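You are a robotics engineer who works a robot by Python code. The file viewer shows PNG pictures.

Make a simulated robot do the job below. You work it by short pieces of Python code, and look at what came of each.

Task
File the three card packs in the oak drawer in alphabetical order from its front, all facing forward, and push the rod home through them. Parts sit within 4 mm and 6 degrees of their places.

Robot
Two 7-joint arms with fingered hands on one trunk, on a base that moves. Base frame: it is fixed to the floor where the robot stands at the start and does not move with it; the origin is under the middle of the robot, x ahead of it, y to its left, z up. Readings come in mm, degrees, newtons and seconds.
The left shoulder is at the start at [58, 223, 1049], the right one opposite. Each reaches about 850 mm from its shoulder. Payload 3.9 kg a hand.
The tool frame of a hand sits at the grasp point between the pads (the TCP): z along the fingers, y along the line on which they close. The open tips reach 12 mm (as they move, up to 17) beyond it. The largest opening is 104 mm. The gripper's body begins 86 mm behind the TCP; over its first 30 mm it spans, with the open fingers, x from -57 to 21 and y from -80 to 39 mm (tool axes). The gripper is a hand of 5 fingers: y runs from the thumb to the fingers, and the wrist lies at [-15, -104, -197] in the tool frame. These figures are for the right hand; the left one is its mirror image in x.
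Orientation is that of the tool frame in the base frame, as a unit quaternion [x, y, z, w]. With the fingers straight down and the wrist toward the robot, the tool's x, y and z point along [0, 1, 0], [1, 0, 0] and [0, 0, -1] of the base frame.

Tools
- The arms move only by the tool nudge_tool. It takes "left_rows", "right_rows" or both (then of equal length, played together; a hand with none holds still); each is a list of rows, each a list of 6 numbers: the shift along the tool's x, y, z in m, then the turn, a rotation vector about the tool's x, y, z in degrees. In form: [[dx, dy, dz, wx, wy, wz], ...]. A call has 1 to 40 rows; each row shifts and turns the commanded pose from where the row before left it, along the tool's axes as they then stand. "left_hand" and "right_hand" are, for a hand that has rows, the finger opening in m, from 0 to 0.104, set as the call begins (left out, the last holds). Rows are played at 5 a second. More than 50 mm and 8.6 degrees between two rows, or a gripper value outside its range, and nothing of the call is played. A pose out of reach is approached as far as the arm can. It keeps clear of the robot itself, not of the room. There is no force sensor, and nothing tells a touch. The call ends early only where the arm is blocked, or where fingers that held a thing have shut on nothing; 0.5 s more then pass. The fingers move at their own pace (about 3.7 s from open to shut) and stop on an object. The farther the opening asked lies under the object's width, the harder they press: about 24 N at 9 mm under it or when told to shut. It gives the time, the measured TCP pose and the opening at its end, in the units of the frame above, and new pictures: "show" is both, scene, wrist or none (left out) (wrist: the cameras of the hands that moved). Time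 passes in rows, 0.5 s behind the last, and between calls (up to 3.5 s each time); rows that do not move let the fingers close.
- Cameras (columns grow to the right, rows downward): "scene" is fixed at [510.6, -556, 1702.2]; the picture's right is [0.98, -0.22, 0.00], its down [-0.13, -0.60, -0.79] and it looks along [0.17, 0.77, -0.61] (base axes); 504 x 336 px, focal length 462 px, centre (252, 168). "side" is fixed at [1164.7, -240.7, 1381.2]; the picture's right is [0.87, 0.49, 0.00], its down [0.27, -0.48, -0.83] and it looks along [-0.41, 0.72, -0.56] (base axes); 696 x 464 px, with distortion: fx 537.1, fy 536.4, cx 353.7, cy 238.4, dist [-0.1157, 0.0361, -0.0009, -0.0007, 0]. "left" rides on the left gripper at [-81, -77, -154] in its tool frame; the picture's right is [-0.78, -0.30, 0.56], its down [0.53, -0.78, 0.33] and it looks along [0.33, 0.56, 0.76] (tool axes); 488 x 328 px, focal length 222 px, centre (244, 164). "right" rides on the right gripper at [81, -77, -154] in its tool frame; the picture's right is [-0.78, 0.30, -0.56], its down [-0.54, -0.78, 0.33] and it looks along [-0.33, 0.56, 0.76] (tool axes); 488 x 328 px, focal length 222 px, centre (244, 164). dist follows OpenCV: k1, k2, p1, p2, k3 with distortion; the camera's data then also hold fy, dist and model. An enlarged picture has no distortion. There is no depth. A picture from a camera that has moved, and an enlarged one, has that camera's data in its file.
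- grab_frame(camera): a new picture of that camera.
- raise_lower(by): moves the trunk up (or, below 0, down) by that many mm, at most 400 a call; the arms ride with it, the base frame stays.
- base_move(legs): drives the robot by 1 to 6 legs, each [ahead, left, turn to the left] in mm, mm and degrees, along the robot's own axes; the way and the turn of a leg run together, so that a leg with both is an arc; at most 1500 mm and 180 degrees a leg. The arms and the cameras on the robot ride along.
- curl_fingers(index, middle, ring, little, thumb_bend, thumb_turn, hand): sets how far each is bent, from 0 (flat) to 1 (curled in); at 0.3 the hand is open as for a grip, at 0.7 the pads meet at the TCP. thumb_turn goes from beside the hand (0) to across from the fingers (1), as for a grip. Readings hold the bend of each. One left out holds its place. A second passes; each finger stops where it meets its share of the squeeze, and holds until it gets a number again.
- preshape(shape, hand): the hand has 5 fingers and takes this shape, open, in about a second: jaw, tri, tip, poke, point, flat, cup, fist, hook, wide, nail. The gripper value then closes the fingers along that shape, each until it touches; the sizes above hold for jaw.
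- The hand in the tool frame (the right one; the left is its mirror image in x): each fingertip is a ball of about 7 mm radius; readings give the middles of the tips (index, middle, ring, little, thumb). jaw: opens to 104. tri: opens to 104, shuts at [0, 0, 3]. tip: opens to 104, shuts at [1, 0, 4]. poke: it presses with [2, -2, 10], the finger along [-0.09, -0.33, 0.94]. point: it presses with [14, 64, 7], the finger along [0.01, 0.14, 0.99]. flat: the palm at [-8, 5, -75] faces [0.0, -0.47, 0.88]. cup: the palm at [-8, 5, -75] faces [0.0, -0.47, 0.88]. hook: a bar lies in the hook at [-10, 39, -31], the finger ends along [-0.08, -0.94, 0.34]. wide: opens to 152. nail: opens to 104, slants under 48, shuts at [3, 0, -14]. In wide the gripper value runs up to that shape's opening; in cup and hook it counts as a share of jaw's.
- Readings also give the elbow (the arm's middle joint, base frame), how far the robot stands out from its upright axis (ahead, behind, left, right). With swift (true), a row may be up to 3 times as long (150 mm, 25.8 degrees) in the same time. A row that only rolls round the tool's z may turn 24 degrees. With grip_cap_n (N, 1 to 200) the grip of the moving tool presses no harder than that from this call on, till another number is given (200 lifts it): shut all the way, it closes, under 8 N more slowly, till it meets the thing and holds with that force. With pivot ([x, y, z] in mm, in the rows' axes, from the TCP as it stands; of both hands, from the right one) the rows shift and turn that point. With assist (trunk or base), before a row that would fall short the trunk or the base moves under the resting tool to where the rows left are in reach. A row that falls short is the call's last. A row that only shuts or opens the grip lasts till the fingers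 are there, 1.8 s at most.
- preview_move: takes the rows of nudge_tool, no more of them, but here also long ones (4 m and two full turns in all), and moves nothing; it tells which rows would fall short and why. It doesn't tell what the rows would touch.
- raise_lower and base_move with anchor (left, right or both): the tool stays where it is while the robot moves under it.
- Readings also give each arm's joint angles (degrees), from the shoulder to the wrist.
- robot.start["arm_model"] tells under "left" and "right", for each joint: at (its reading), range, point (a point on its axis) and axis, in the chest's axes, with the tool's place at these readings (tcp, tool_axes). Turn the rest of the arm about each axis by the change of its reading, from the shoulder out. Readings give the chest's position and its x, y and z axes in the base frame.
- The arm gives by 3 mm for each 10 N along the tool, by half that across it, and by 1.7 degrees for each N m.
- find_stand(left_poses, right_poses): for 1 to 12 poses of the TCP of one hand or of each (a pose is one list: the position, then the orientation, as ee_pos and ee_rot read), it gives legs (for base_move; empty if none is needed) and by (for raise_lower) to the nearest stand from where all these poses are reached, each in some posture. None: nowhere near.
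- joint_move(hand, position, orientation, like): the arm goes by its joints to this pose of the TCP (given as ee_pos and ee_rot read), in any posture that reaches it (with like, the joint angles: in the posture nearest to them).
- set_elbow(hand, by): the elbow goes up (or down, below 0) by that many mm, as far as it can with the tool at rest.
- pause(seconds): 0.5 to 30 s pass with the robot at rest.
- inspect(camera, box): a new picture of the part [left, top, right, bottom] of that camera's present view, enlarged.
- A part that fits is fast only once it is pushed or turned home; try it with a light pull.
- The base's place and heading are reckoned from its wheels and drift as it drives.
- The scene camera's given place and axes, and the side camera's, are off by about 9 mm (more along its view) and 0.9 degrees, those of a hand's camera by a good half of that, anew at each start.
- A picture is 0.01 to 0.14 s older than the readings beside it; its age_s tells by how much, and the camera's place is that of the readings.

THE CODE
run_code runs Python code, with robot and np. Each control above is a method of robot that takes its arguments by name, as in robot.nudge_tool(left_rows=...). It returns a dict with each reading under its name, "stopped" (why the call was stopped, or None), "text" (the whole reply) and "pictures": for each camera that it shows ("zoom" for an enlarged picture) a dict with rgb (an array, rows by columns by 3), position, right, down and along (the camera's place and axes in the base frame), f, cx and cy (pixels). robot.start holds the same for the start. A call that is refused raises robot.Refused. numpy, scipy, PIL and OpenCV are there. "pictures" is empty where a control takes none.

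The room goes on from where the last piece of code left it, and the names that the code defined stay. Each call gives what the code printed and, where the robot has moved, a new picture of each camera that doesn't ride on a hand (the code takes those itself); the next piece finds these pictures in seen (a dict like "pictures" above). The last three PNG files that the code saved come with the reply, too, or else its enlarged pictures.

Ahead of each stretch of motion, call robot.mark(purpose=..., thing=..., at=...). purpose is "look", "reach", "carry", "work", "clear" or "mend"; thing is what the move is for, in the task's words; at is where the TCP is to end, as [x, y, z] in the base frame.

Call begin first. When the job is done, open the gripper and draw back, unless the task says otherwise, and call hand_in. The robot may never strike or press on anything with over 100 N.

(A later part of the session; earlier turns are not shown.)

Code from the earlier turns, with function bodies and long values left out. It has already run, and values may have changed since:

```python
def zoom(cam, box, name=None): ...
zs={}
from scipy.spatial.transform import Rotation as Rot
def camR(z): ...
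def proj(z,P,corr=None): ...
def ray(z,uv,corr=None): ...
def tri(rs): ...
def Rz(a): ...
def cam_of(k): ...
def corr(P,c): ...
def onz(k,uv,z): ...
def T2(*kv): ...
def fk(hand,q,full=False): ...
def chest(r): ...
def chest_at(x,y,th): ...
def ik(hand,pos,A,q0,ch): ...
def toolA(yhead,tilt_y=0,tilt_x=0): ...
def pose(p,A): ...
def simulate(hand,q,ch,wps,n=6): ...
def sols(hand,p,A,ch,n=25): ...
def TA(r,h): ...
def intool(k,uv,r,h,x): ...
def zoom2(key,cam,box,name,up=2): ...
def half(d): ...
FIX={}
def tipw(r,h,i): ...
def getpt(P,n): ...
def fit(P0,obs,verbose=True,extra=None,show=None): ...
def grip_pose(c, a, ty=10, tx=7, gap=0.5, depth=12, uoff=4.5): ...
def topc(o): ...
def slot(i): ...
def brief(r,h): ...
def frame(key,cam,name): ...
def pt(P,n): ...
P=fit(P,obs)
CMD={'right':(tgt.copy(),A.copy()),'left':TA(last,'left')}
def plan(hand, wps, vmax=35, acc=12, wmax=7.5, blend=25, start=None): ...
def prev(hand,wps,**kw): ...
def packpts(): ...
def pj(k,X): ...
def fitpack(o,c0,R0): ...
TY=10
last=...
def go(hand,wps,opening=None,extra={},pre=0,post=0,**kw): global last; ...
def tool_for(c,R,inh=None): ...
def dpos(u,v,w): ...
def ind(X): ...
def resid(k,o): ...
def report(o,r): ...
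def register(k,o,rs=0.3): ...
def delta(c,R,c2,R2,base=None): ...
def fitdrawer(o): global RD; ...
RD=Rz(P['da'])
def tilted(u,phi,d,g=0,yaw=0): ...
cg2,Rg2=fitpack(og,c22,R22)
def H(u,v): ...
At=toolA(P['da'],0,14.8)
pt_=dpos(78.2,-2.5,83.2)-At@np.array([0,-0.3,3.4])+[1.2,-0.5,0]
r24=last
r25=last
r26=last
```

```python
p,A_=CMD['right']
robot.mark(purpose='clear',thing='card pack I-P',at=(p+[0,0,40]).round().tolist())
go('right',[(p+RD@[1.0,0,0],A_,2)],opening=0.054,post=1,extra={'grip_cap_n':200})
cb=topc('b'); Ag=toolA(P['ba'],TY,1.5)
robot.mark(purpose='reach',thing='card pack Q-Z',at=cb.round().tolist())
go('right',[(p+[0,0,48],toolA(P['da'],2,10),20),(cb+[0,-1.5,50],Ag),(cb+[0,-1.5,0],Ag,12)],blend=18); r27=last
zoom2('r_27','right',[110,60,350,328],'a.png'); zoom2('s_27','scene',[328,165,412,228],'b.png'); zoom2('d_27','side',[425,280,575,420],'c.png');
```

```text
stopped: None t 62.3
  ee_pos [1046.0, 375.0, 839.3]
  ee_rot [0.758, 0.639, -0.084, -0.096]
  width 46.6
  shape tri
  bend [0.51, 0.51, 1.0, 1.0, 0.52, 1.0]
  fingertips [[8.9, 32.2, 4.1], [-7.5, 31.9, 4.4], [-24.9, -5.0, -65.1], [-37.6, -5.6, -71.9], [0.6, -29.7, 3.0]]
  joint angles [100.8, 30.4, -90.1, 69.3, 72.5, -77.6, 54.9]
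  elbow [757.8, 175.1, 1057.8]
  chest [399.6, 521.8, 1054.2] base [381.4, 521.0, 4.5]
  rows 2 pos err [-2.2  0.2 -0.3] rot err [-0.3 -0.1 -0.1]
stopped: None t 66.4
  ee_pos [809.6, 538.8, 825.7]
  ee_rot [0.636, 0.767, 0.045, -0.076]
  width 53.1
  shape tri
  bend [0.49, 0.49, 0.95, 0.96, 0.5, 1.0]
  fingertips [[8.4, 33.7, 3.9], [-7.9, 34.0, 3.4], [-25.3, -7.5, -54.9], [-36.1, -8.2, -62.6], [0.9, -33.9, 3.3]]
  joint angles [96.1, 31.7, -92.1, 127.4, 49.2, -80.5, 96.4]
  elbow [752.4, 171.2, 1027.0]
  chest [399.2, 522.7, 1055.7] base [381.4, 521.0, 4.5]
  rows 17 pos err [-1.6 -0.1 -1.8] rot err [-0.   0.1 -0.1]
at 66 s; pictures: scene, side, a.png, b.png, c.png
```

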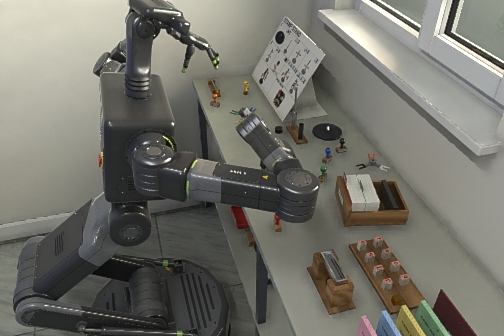

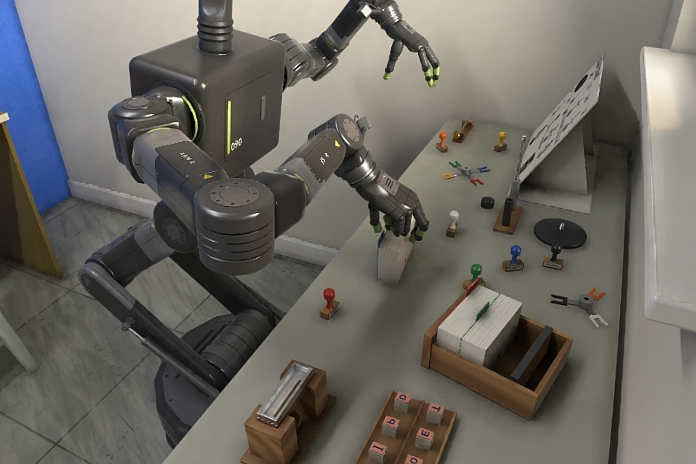

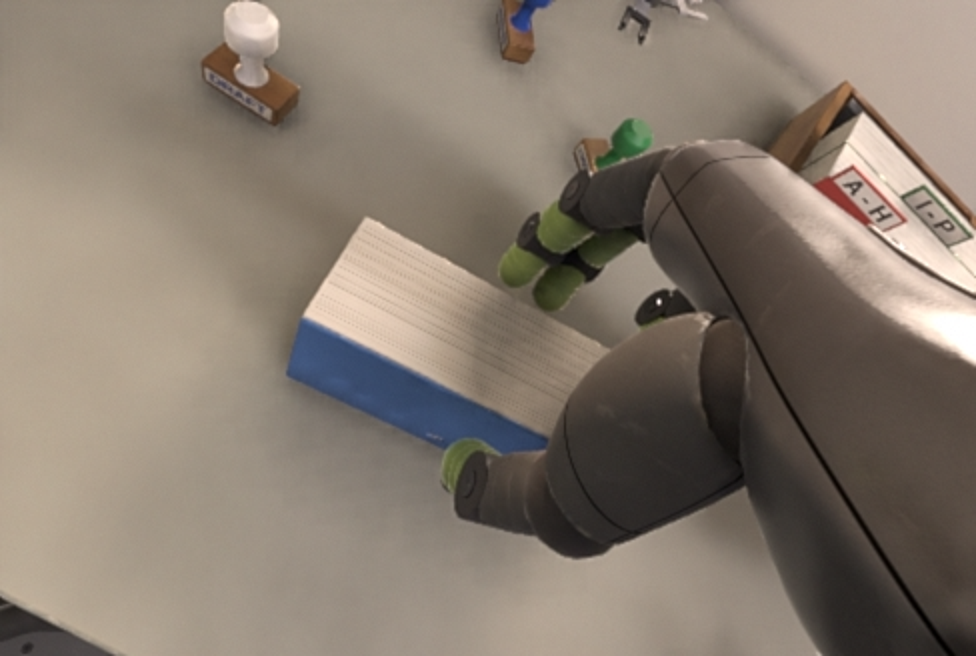

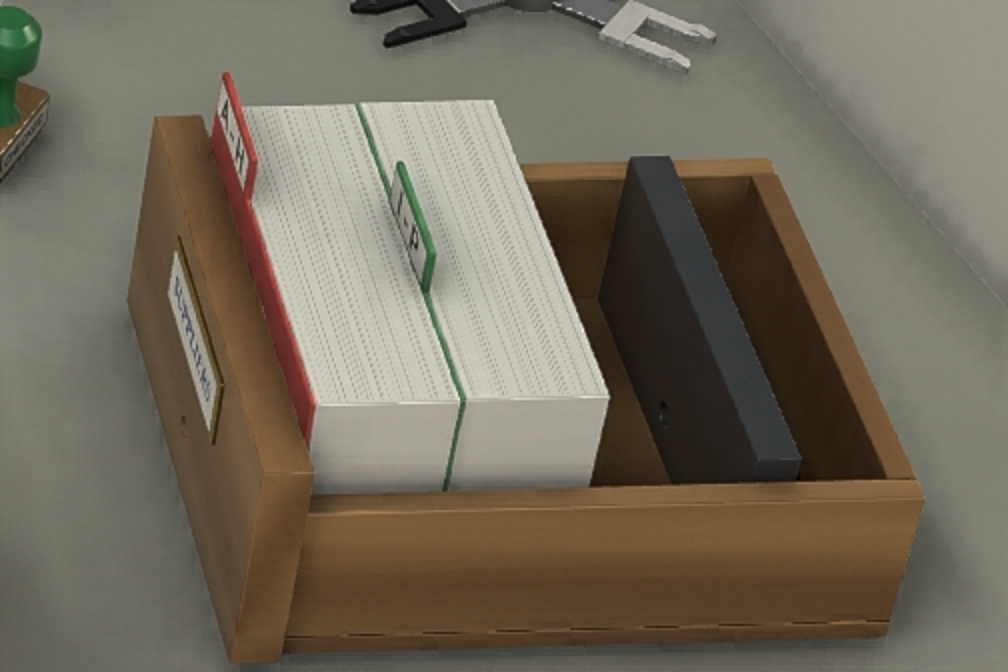

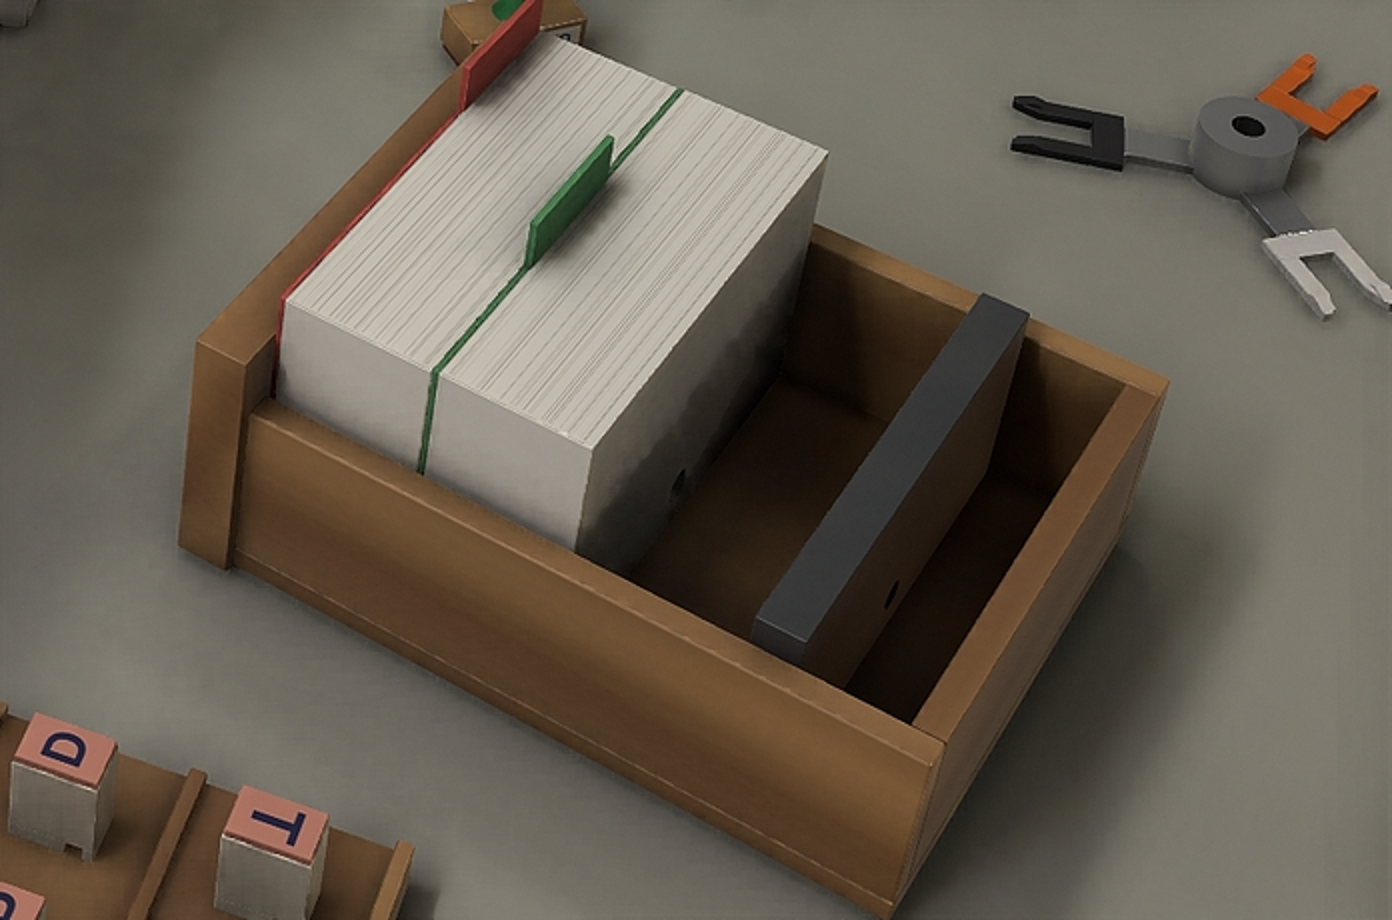

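```python
og={'s_27':half({'tnr':(609,397),'tnf':(461,400),'tff':(355,103),'tfr':(493,100)}),'d_27':half({'tnr':(591,450),'tnf':(432,373),'tfr':(828,151),'tff':(678,88),'holer':(680,486)})}
cg2,Rg2=fitpack(og,cg2,Rg2); print('green',ind(cg2),Rot.from_matrix(RD.T@Rg2).as_euler('ZYX',degrees=True))
for i in (0,1,4): print(Rz(P['ba']).T@(tipw(r27,'right',i)-cb))
go('right',[(CMD['right'][0]+[1.0,0.3,-2.2],Ag,2)],opening=0.028,post=3); r28=last
robot.mark(purpose='carry',thing='card pack Q-Z',at=(slot(2)+[0,-3,12]).round().tolist())
go('right',[(CMD['right'][0]+[0,0,15],Ag,6)]); r29=last
zoom2('r_29','right',[110,60,350,328],'a.png'); zs['d_29']=zoom('side',[340,200,456,284],'b.png');
```

```text
top centre [1045.6  378.4  834.5] yaw,pitch,roll [-9.6 -0.4  0.3] res [-0.   0.  -0.   0.5  0.2  0.3  0.1 -0.   0.1 -0.2  0.2 -0.1 -0.2 -0.1
  0.1  0.1 -0.1 -0.5]
green [73.2  0.3 81.7] [ 0.  -0.4  0.3]
[31.8  7.8 -5.1]
[32.1 -8.4 -7.5]
[-35.8   0.1  -4. ]
stopped: None t 67.9
  ee_pos [810.6, 538.8, 825.6]
  ee_rot [0.637, 0.766, 0.045, -0.076]
  width 33.9
  shape tri
  bend [0.56, 0.57, 1.0, 1.0, 0.56, 1.0]
  fingertips [[9.4, 24.3, 3.9], [-8.3, 25.2, 4.2], [-25.3, -7.1, -63.1], [-35.7, -7.8, -68.4], [0.5, -23.2, 2.8]]
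  joint angles [96.6, 31.5, -92.9, 127.0, 49.2, -79.9, 96.8]
  elbow [753.3, 170.2, 1030.2]
  chest [398.9, 522.7, 1056.0] base [381.4, 521.0, 4.5]
  rows 5 pos err [-1.6 -0.4  0.3] rot err [-0.   0.1 -0.3]
stopped: None t 69.1
  ee_pos [811.0, 539.1, 840.8]
  ee_rot [0.636, 0.766, 0.045, -0.076]
  width 33.5
  shape tri
  bend [0.56, 0.56, 1.0, 1.0, 0.57, 1.0]
  fingertips [[8.0, 25.4, 3.4], [-9.3, 24.6, 3.7], [-25.3, -5.2, -66.5], [-36.8, -5.5, -69.7], [0.0, -24.6, 3.1]]
  joint angles [98.1, 31.6, -91.2, 127.4, 51.8, -81.0, 96.2]
  elbow [757.8, 170.0, 1042.0]
  chest [399.4, 522.7, 1055.9] base [381.4, 521.0, 4.5]
  rows 3 pos err [-1.2 -0.1  0.5] rot err [-0.   0.1 -0.2]
at 69 s; pictures: scene, side, a.png, b.png
```

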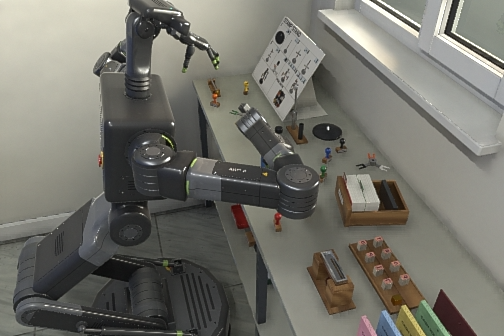

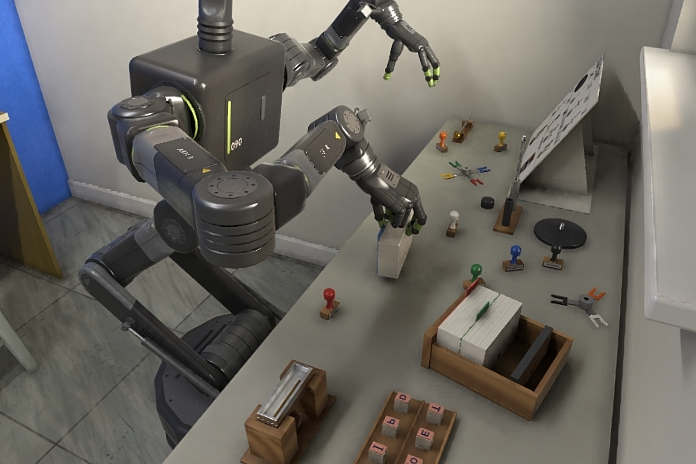

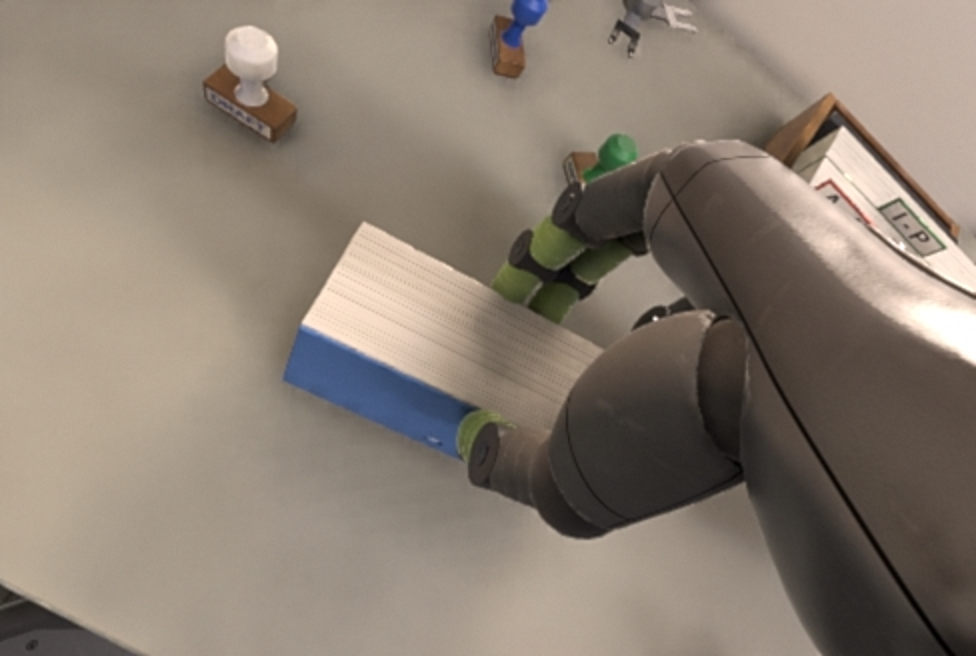

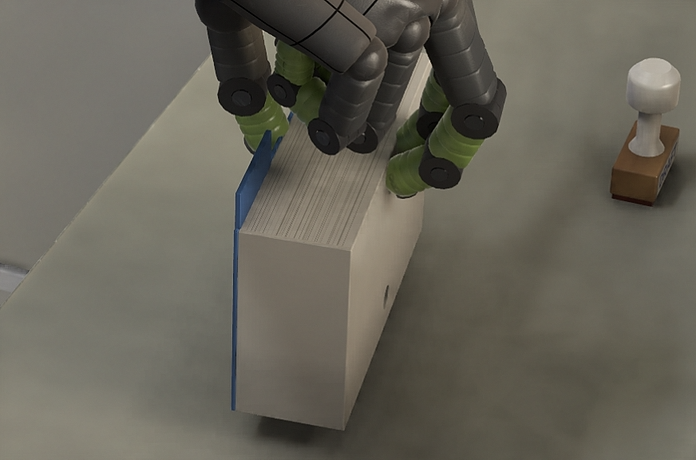

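```python
o29={'d_29':{'tnr':(351,251),'tnf':(234,229),'bnf':(232,409),'bnr':(344,430),'holer':(387,297)},'r_29':half({'tfr':(363,220),'tff':(300,325),'bff':(282,380),'hole':(434,441)})}
c29,R29=fitpack(o29,cb,Rz(P['ba']))
t,B=TA(r29,'right'); INH=(B.T@(c29-t),B.T@R29); print(INH[0])
for i in (0,1,4): print(R29.T@(tipw(r29,'right',i)-c29))
U2=114.5
cc,RR=tilted(U2+5.5,3,-14,2.5)
pa,Aa=tool_for(cc+RD@[1,-2,1],RR); p0=CMD['right'][0]
wps=[(np.r_[p0[:2]+[12,-5],940],Ag),(np.r_[pa[:2]+[3,0],940],Aa),(pa,Aa,14)]
poses=prev('right',wps,vmax=30,acc=8,blend=[45,22])
print([ind(p+A_@INH[0]).round().tolist() for p,A_ in poses])
go('right',wps,vmax=30,acc=8,blend=[45,22]); r30=last
zoom2('r_30','right',[90,108,300,328],'a.png'); zoom2('s_30','scene',[334,165,418,228],'b.png'); zoom2('d_30','side',[450,285,570,395],'c.png');
```

```text
top centre [810.6 538.6 842.2] yaw,pitch,roll [12.   0.3  0.6] res [ 0.2 -0.5  0.2  0.5 -0.2  0.3 -0.2 -0.1 -1.  -0.2 -0.  -0.1  0.   0.1
  0.3 -0.1 -0.2 -0.9]
[-0.2 -0.5 -1.5]
[26.   8.3 -4. ]
[24.8 -8.7 -7.2]
[-24.2   1.4  -3.9]
21 rows: every row is in reach
right fingertips at the last pose, as now bent (base frame): [[1117.0, 370.0, 893.0], [1114.0, 353.0, 889.0], [1080.0, 328.0, 955.0], [1078.0, 316.0, 956.0], [1067.0, 371.0, 893.0]]
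[[-184.0, 119.0, 93.0], [-182.0, 119.0, 104.0], [-180.0, 118.0, 123.0], [-176.0, 117.0, 150.0], [-167.0, 114.0, 172.0], [-151.0, 108.0, 185.0], [-127.0, 98.0, 189.0], [-100.0, 87.0, 189.0], [-73.0, 76.0, 189.0], [-46.0, 65.0, 189.0], [-19.0, 54.0, 189.0], [8.0, 43.0, 189.0], [35.0, 32.0, 189.0], [62.0, 21.0, 189.0], [88.0, 10.0, 189.0], [110.0, 1.0, 188.0], [119.0, -3.0, 182.0], [122.0, -4.0, 173.0], [122.0, -5.0, 160.0], [121.0, -5.0, 148.0], [121.0, -5.0, 144.0]]
stopped: None t 73.7
  ee_pos [1091.3, 364.1, 894.9]
  ee_rot [0.766, 0.633, 0.074, -0.077]
  width 33.7
  shape tri
  bend [0.56, 0.56, 1.0, 1.0, 0.58, 1.0]
  fingertips [[8.0, 25.4, 3.4], [-9.3, 24.6, 3.7], [-25.3, -5.2, -66.5], [-36.8, -5.5, -69.7], [-1.2, -25.4, 3.0]]
  joint angles [101.0, 36.8, -84.7, 74.0, 66.1, -66.2, 60.2]
  elbow [745.7, 143.0, 1059.1]
  chest [400.4, 522.3, 1054.8] base [381.4, 521.0, 4.5]
  rows 21 pos err [-1.1 -1.5 -0.7] rot err [-0.2  0.1  0.1]
at 74 s; pictures: scene, side, a.png, b.png, c.png
```

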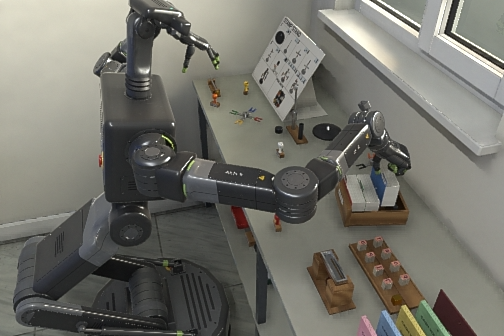

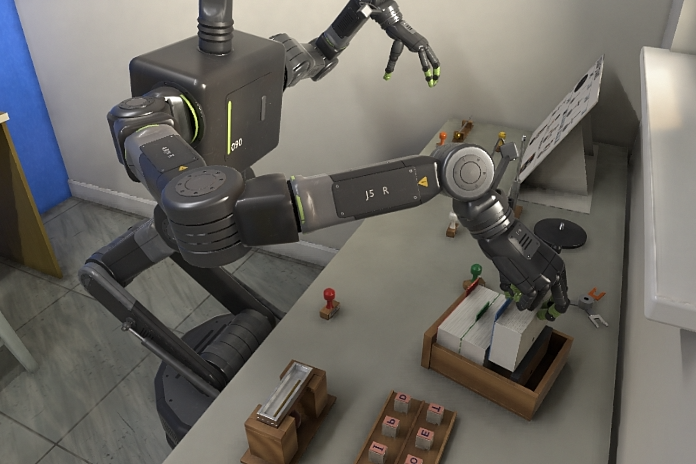

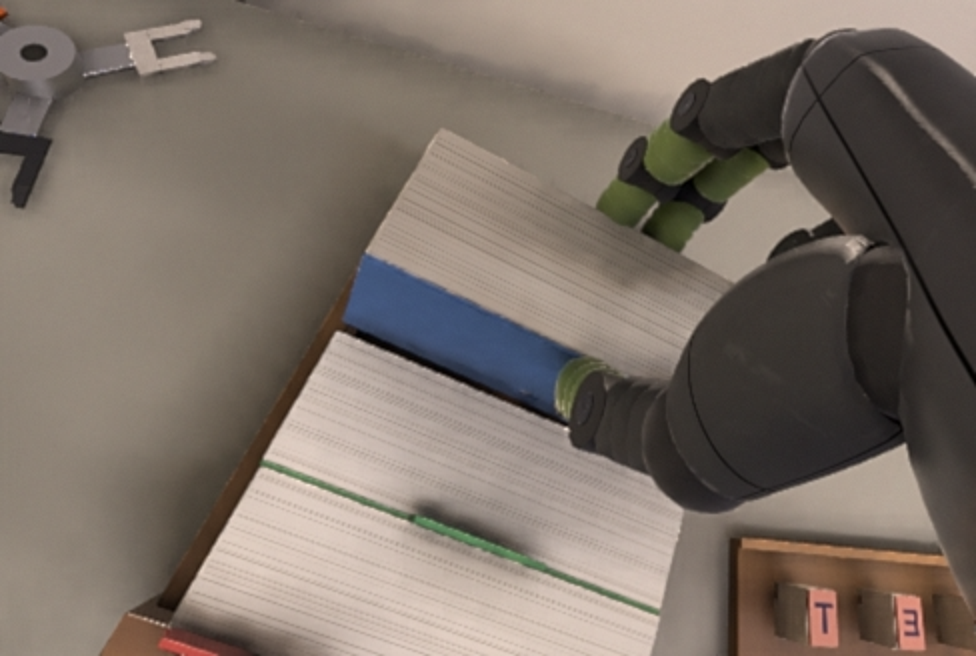

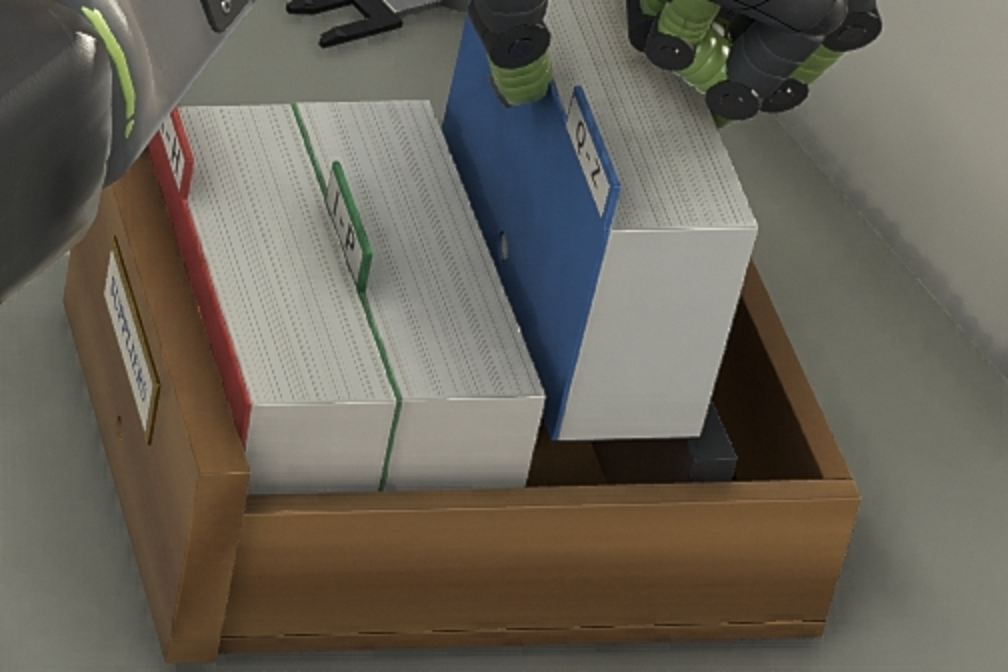

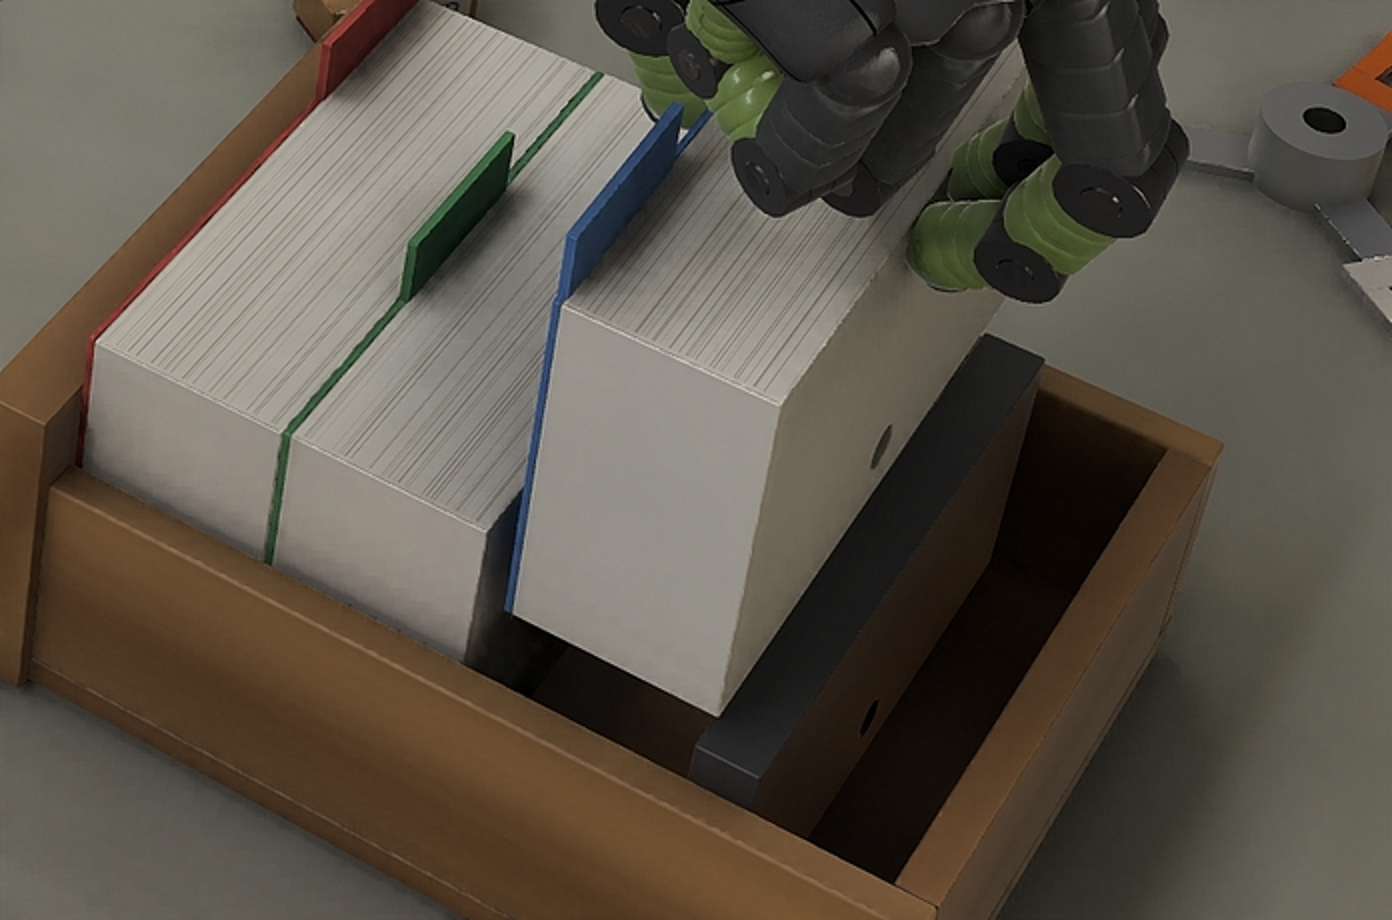

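```python
for n,v in packpts().items(): FIX['G'+n]=cg2+Rg2@v
register('r_30',half({'Gtfr':(336,330),'Gtff':(259,463),'Gtnf':(658,615),'p_tfi':(127,613)}))
o30={'s_30':half({'tnr':(758,227),'tnf':(607,230),'bnf':(552,439),'bnr':(701,436)}),'d_30':half({'tnr':(779,406),'tnf':(555,300),'bnf':(503,607),'bnr':(718,716),'holer':(881,447)}),'r_30':half({'tfr':(441,126),'tff':(362,255),'bff':(342,321)})}
c30,R30=report(o30,r30)
```

```text
offset [-0.   3.3 -0.8  0.2  0.   0.1] res [ 0.2  0.3  0.1  0.3  0.1 -0.3 -1.6 -0.3]
expected [120.1  -6.6 143.5] [0.1 0.  2.8]
top centre [1089.8  368.6  895.5] yaw,pitch,roll [-10.2   0.    2.6] res [ 0.2  0.2 -0.1  0.1  0.3  0.  -0.3  0.   0.2 -0.3 -0.1 -0.1  0.3  0.1
 -0.4 -0.2  0.   0. ]
['s_30', 'd_30'] in drawer [118.3  -2.  142.7] [-0.6  0.   2.6]
top centre [1089.2  368.7  895.5] yaw,pitch,roll [-9.7 -0.   2.6] res [ 0.2  0.1 -0.1  0.3  0.3  0.2 -0.4 -0.   0.2 -0.3 -0.2  0.1  0.3  0.3
 -0.3 -0.2 -0.4 -0.3 -0.3 -0.2  0.  -0.2  0.3 -0. ]
['s_30', 'd_30', 'r_30'] in drawer [117.8  -2.  142.6] [-0.1 -0.   2.6]
{'tnf': [98.1, -64.4, 139.8], 'tnr': [137.3, -64.5, 139.8], 'tff': [98.3, 60.5, 145.4], 'tfr': [137.5, 60.5, 145.4], 'bnf': [98.2, -61.1, 65.2], 'bnr': [137.3, -61.1, 65.2], 'bff': [98.4, 63.9, 70.8], 'bfr': [137.5, 63.8, 70.8], 'hole': [98.3, 0.9, 79.8], 'holer': [137.4, 0.8, 79.8]}
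tip [28.3  3.8 -3. ]
tip [ 27.1 -13.2  -6.2]
tip [-22.7  -4.4  -2.9]
at 74 s; pictures: none, as the robot has not moved
```

```python
c30m=dpos(118.0,-2.0,142.7); R30m=RD@Rot.from_euler('ZYX',[-0.3,0,2.6],degrees=True).as_matrix()
base=(CMD['right'][0]+0.5*(TA(r30,'right')[0]-CMD['right'][0]),CMD['right'][1])
ws=[delta(c30m,R30m,*tilted(114.2,3.3,-11.5,2.9),base)+(3,),delta(c30m,R30m,*tilted(114.1,3.5,2.5,2.2),base)+(5,)]
go('right',ws,acc=3,wmax=1.6,blend=2); r31=last
zoom2('r_31','right',[90,108,300,328],'a.png'); zoom2('s_31','scene',[334,165,418,228],'b.png'); zoom2('d_31','side',[450,285,570,395],'c.png');
```

```text
stopped: None t 75.4
  ee_pos [1087.1, 364.9, 878.3]
  ee_rot [0.765, 0.633, 0.083, -0.084]
  width 33.7
  shape tri
  bend [0.56, 0.56, 1.0, 1.0, 0.57, 1.0]
  fingertips [[8.0, 25.4, 3.4], [-9.3, 24.6, 3.7], [-25.3, -5.2, -66.5], [-36.8, -5.5, -69.7], [0.6, -25.2, 3.5]]
  joint angles [98.8, 38.0, -84.4, 75.7, 65.2, -64.2, 61.6]
  elbow [738.5, 136.8, 1049.0]
  chest [400.4, 522.2, 1054.8] base [381.4, 521.0, 4.5]
  rows 6 pos err [-0.8  0.5 -1.4] rot err [ 0.2 -0.1 -0.1]
at 75 s; pictures: scene, side, a.png, b.png, c.png
```

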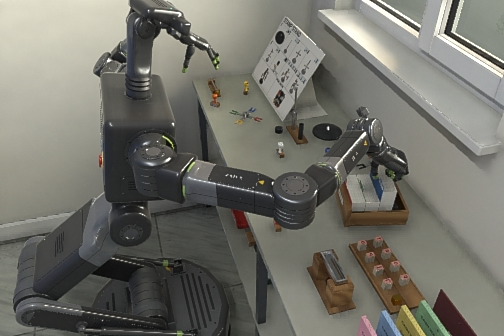

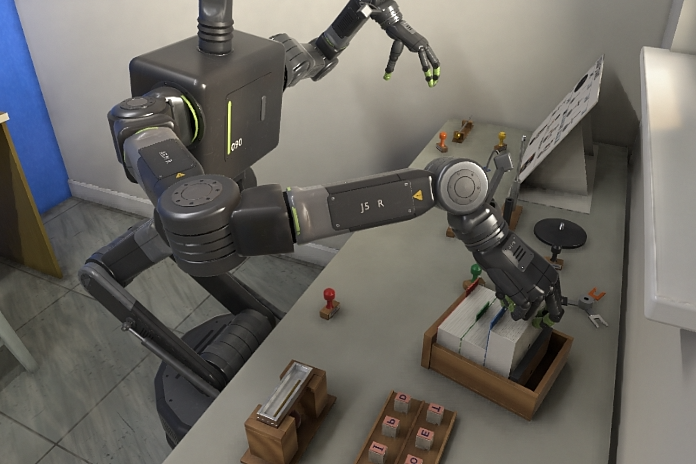

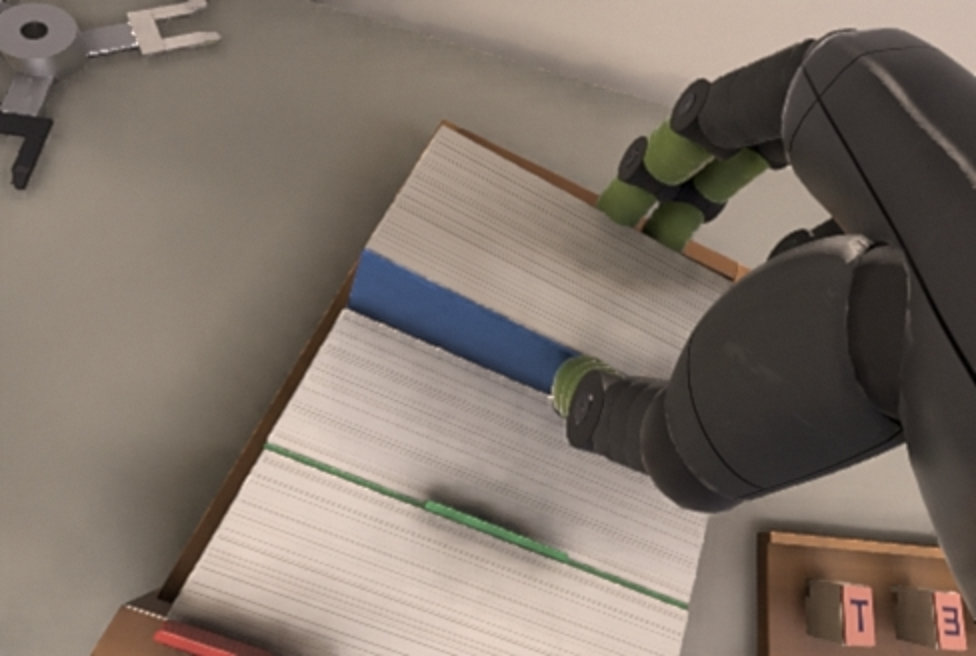

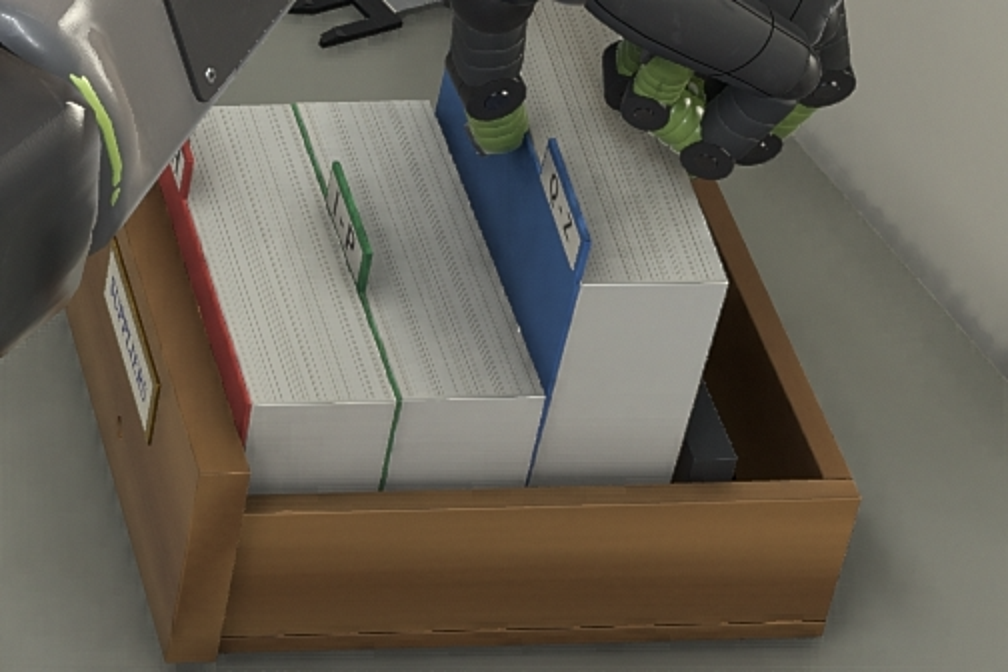

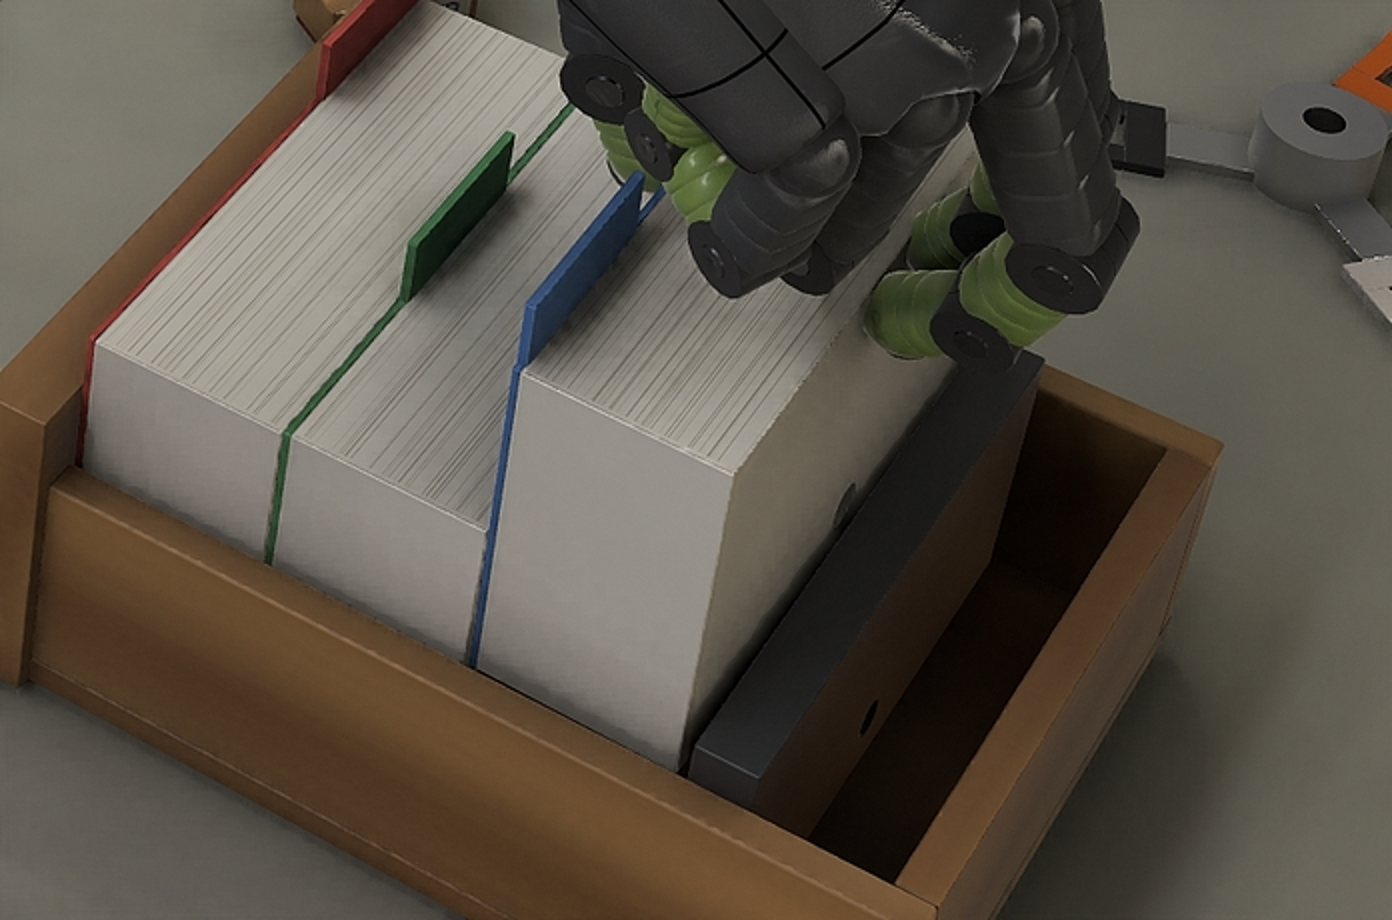

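```python
register('r_31',half({'Gtfr':(344,307),'Gtff':(264,447),'Gtnf':(687,609),'p_tfi':(123,604),'k_tf':(443,118)}))
o31={'s_31':half({'tnr':(728,282),'tnf':(578,284)}),'d_31':half({'tnr':(734,474),'tnf':(514,367),'bnr':(680,770)}),'r_31':half({'tfr':(442,125),'tff':(363,251)})}
c31,R31=report(o31,r31)
```

```text
offset [-1.3  3.1 -1.7  0.2  0.2  0.1] res [ 0.4  0.5  0.1  0.   0.1 -0.2 -0.9 -0.2 -0.2  0. ]
expected [115.9  -6.6 126.8] [ 0.2 -0.   4.1]
top centre [1085.9  368.7  879.4] yaw,pitch,roll [-10.9  -0.2   3.8] res [ 0.2  0.  -0.2  0.1 -0.  -0.1  0.1  0.1 -0.1 -0. ]
['s_31', 'd_31'] in drawer [114.6  -2.5 126.6] [-1.3 -0.2  3.8]
top centre [1085.5  368.7  879.2] yaw,pitch,roll [-10.5  -0.2   3.6] res [ 0.2 -0.1 -0.1  0.2  0.  -0.2  0.   0.1 -0.2  0.1 -0.  -0.3 -0.1  0.1]
['s_31', 'd_31', 'r_31'] in drawer [114.1  -2.6 126.4] [-0.9 -0.2  3.6]
{'tnf': [93.6, -64.7, 122.4], 'tnr': [132.8, -65.3, 122.5], 'tff': [95.5, 60.1, 130.2], 'tfr': [134.7, 59.5, 130.4], 'bnf': [94.0, -60.0, 47.8], 'bnr': [133.1, -60.6, 48.0], 'bff': [95.9, 64.8, 55.7], 'bfr': [135.0, 64.2, 55.8], 'hole': [94.9, 1.7, 63.5], 'holer': [134.0, 1.1, 63.7]}
tip [27.6  4.9 -3.4]
tip [ 26.7 -12.1  -6.6]
tip [-23.   -2.2  -3.4]
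at 75 s; pictures: none, as the robot has not moved
```

```python
c31m=dpos(114.3,-2.6,126.5)
base=(CMD['right'][0]+0.3*(TA(r31,'right')[0]-CMD['right'][0]),CMD['right'][1])
ws=[delta(c31m,R31,*tilted(114.5,3.2,3.5,-0.3),base)+(2,),delta(c31m,R31,*tilted(114.6,0.6,10,0.2),base)+(4,)]
go('right',ws,acc=3,wmax=1.6,blend=1); r32=last
zoom2('r_32','right',[90,108,300,328],'a.png'); zoom2('s_32','scene',[334,165,418,228],'b.png'); zoom2('d_32','side',[450,285,570,395],'c.png');
```

```text
stopped: None t 76.9
  ee_pos [1087.9, 366.9, 868.8]
  ee_rot [0.763, 0.64, 0.06, -0.072]
  width 34.3
  shape tri
  bend [0.56, 0.56, 1.0, 1.0, 0.57, 1.0]
  fingertips [[8.0, 25.4, 3.4], [-9.3, 24.6, 3.7], [-25.3, -5.2, -66.5], [-36.8, -5.5, -69.7], [0.6, -25.2, 3.5]]
  joint angles [98.7, 36.6, -85.3, 74.6, 64.3, -65.4, 60.3]
  elbow [744.9, 143.0, 1044.8]
  chest [400.4, 522.2, 1054.8] base [381.4, 521.0, 4.5]
  rows 5 pos err [-0.3  1.  -0.8] rot err [ 0.3  0.2 -0.1]
at 77 s; pictures: scene, side, a.png, b.png, c.png
```

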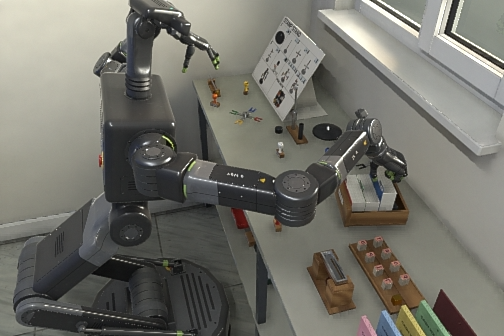

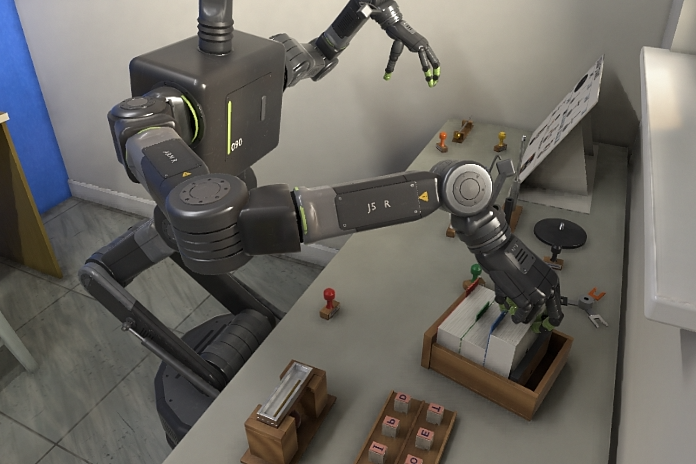

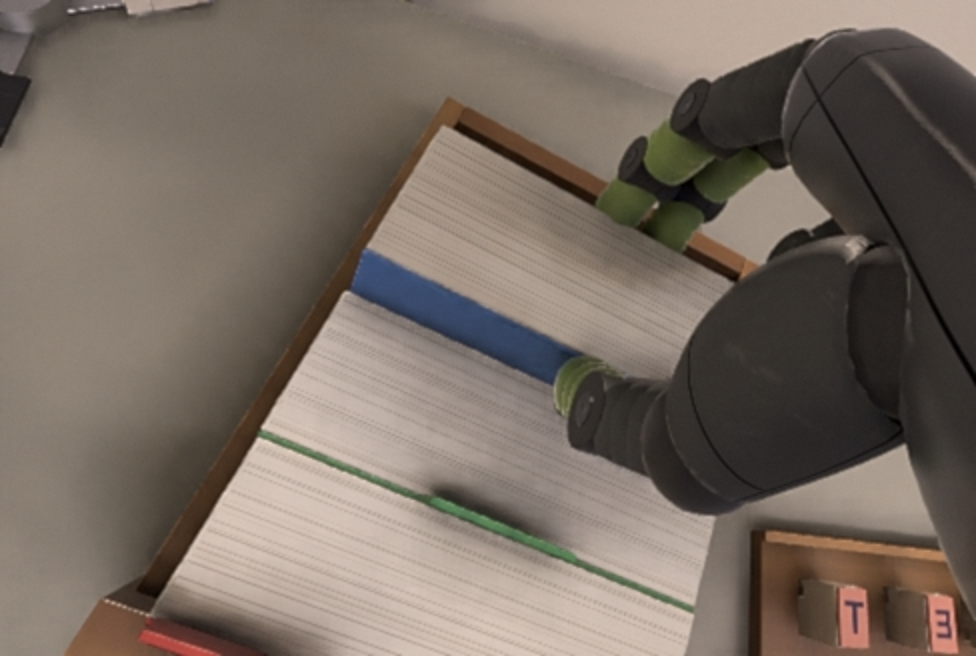

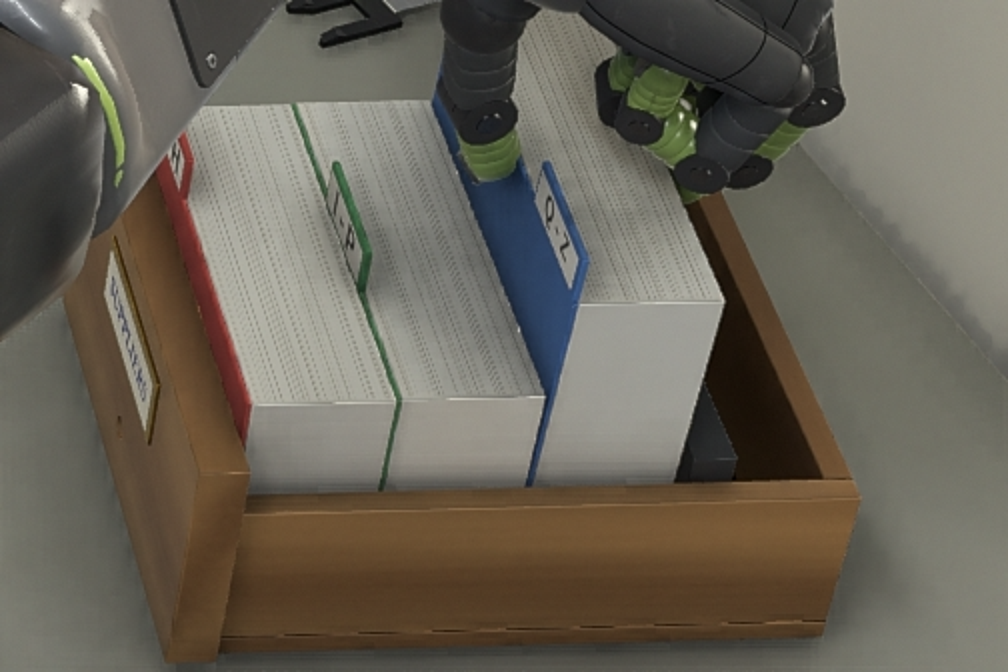

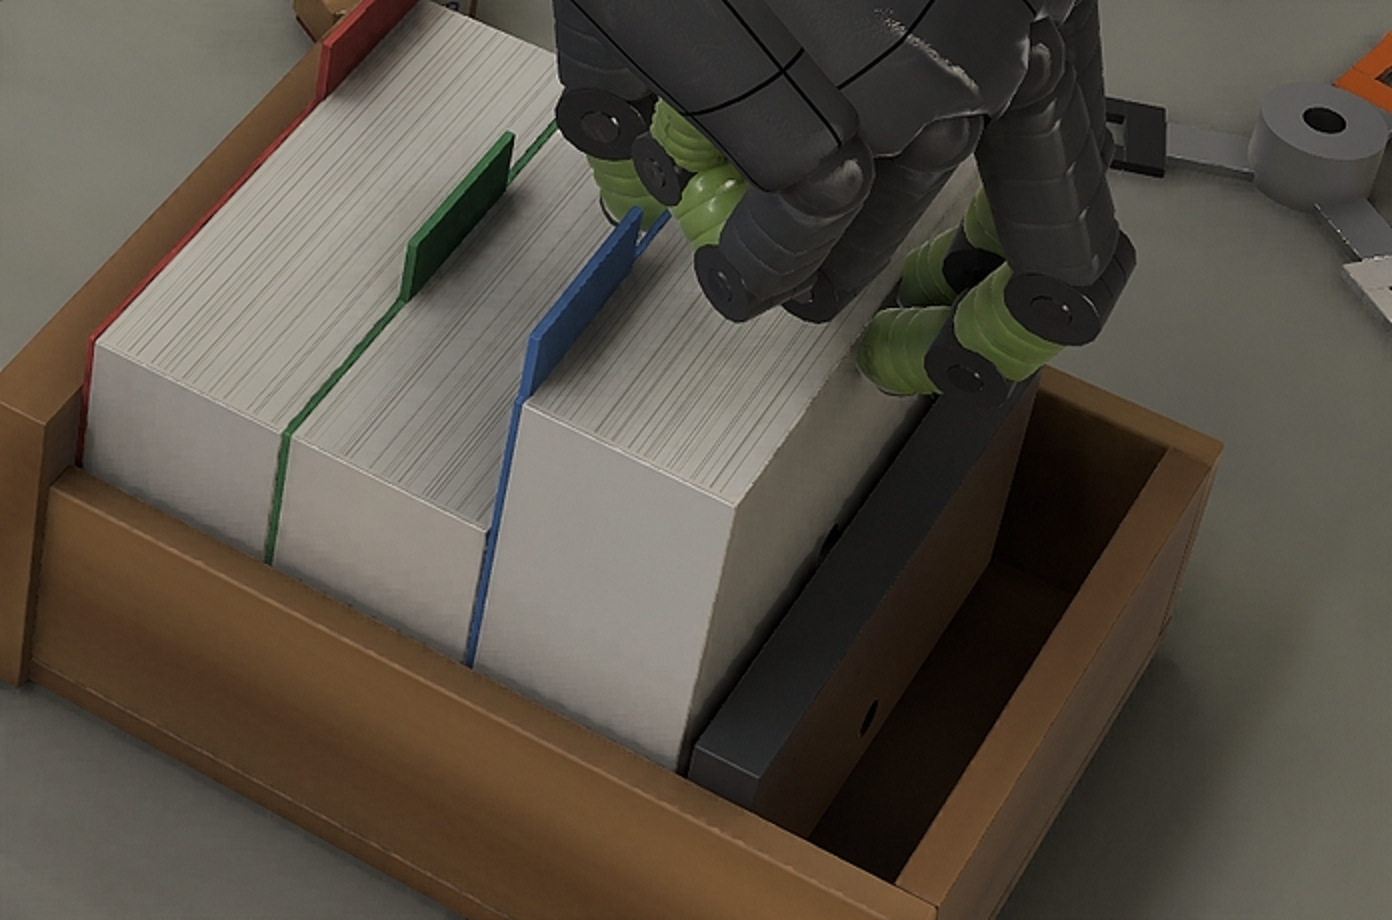

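```python
register('r_32',half({'Gtfr':(344,289),'Gtff':(257,435),'Gtnf':(694,612),'p_tfi':(103,598),'k_tf':(448,96)}))
o32={'s_32':half({'tnr':(724,301),'tnf':(575,304)}),'d_32':half({'tnr':(734,507),'tnf':(514,401)}),'r_32':half({'tfr':(442,125),'tff':(363,251)})}
c32,R32=report(o32,r32)
if abs(Rot.from_matrix(RD.T@R32).as_euler('ZYX',degrees=True)[2])<2:
    base=(CMD['right'][0]+0.6*(TA(r32,'right')[0]-CMD['right'][0]),CMD['right'][1])
    e=TA(r32,'right')[0]-CMD['right'][0]
    w=delta(c32,R32,dpos(114.4,0,94.5),RD)
    go('right',[w+(6,)],acc=3); r33=last
    zoom2('s_33','scene',[334,165,418,228],'b.png'); zoom2('d_33','side',[450,285,570,395],'c.png');
```

```text
offset [-1.3  2.4 -2.4  0.4  0.1  0.1] res [ 0.6  0.6  0.3 -0.  -0.1 -0.2 -1.4 -0.  -0.2 -0.1]
expected [116.3  -4.4 117.4] [1.1 0.6 1.2]
top centre [1085.   370.   867.1] yaw,pitch,roll [-9.2  1.  -0.4] res [ 0.   0.2  0.   0.2  0.1 -0.2  0.  -0.2]
['s_32', 'd_32'] in drawer [113.5  -1.4 114.3] [ 0.5  1.  -0.4]
top centre [1085.6  370.   868.3] yaw,pitch,roll [-9.7  0.7  0.7] res [ 0.1  0.2 -0.1  0.1  0.1 -0.2  0.1 -0.2 -0.  -0.   0.1  0.1]
['s_32', 'd_32', 'r_32'] in drawer [114.   -1.3 115.4] [-0.   0.7  0.7]
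{'tnf': [94.4, -63.8, 114.9], 'tnr': [133.5, -63.9, 114.4], 'tff': [94.5, 61.2, 116.5], 'tfr': [133.6, 61.2, 116.0], 'bnf': [93.5, -62.9, 40.2], 'bnr': [132.7, -62.9, 39.7], 'bff': [93.6, 62.2, 41.8], 'bfr': [132.8, 62.2, 41.3], 'hole': [93.7, -0.5, 52.8], 'holer': [132.9, -0.5, 52.4]}
tip [28.2  5.7 -1.9]
tip [ 27.2 -11.2  -5.2]
tip [-22.5  -1.4  -2.2]
stopped: None t 78.8
  ee_pos [1087.8, 368.0, 847.3]
  ee_rot [0.763, 0.641, 0.06, -0.059]
  width 34.5
  shape tri
  bend [0.56, 0.56, 1.0, 1.0, 0.58, 1.0]
  fingertips [[8.0, 25.4, 3.4], [-9.3, 24.6, 3.7], [-25.3, -5.2, -66.5], [-36.8, -5.5, -69.7], [-1.4, -24.2, 3.2]]
  joint angles [96.7, 36.5, -86.1, 75.4, 61.1, -63.7, 62.3]
  elbow [743.9, 147.7, 1036.5]
  chest [400.4, 522.3, 1054.8] base [381.4, 521.0, 4.5]
  rows 6 pos err [-1.   0.9 -1.4] rot err [ 0.  -0.2 -0.2]
at 79 s; pictures: scene, side, b.png, c.png
```

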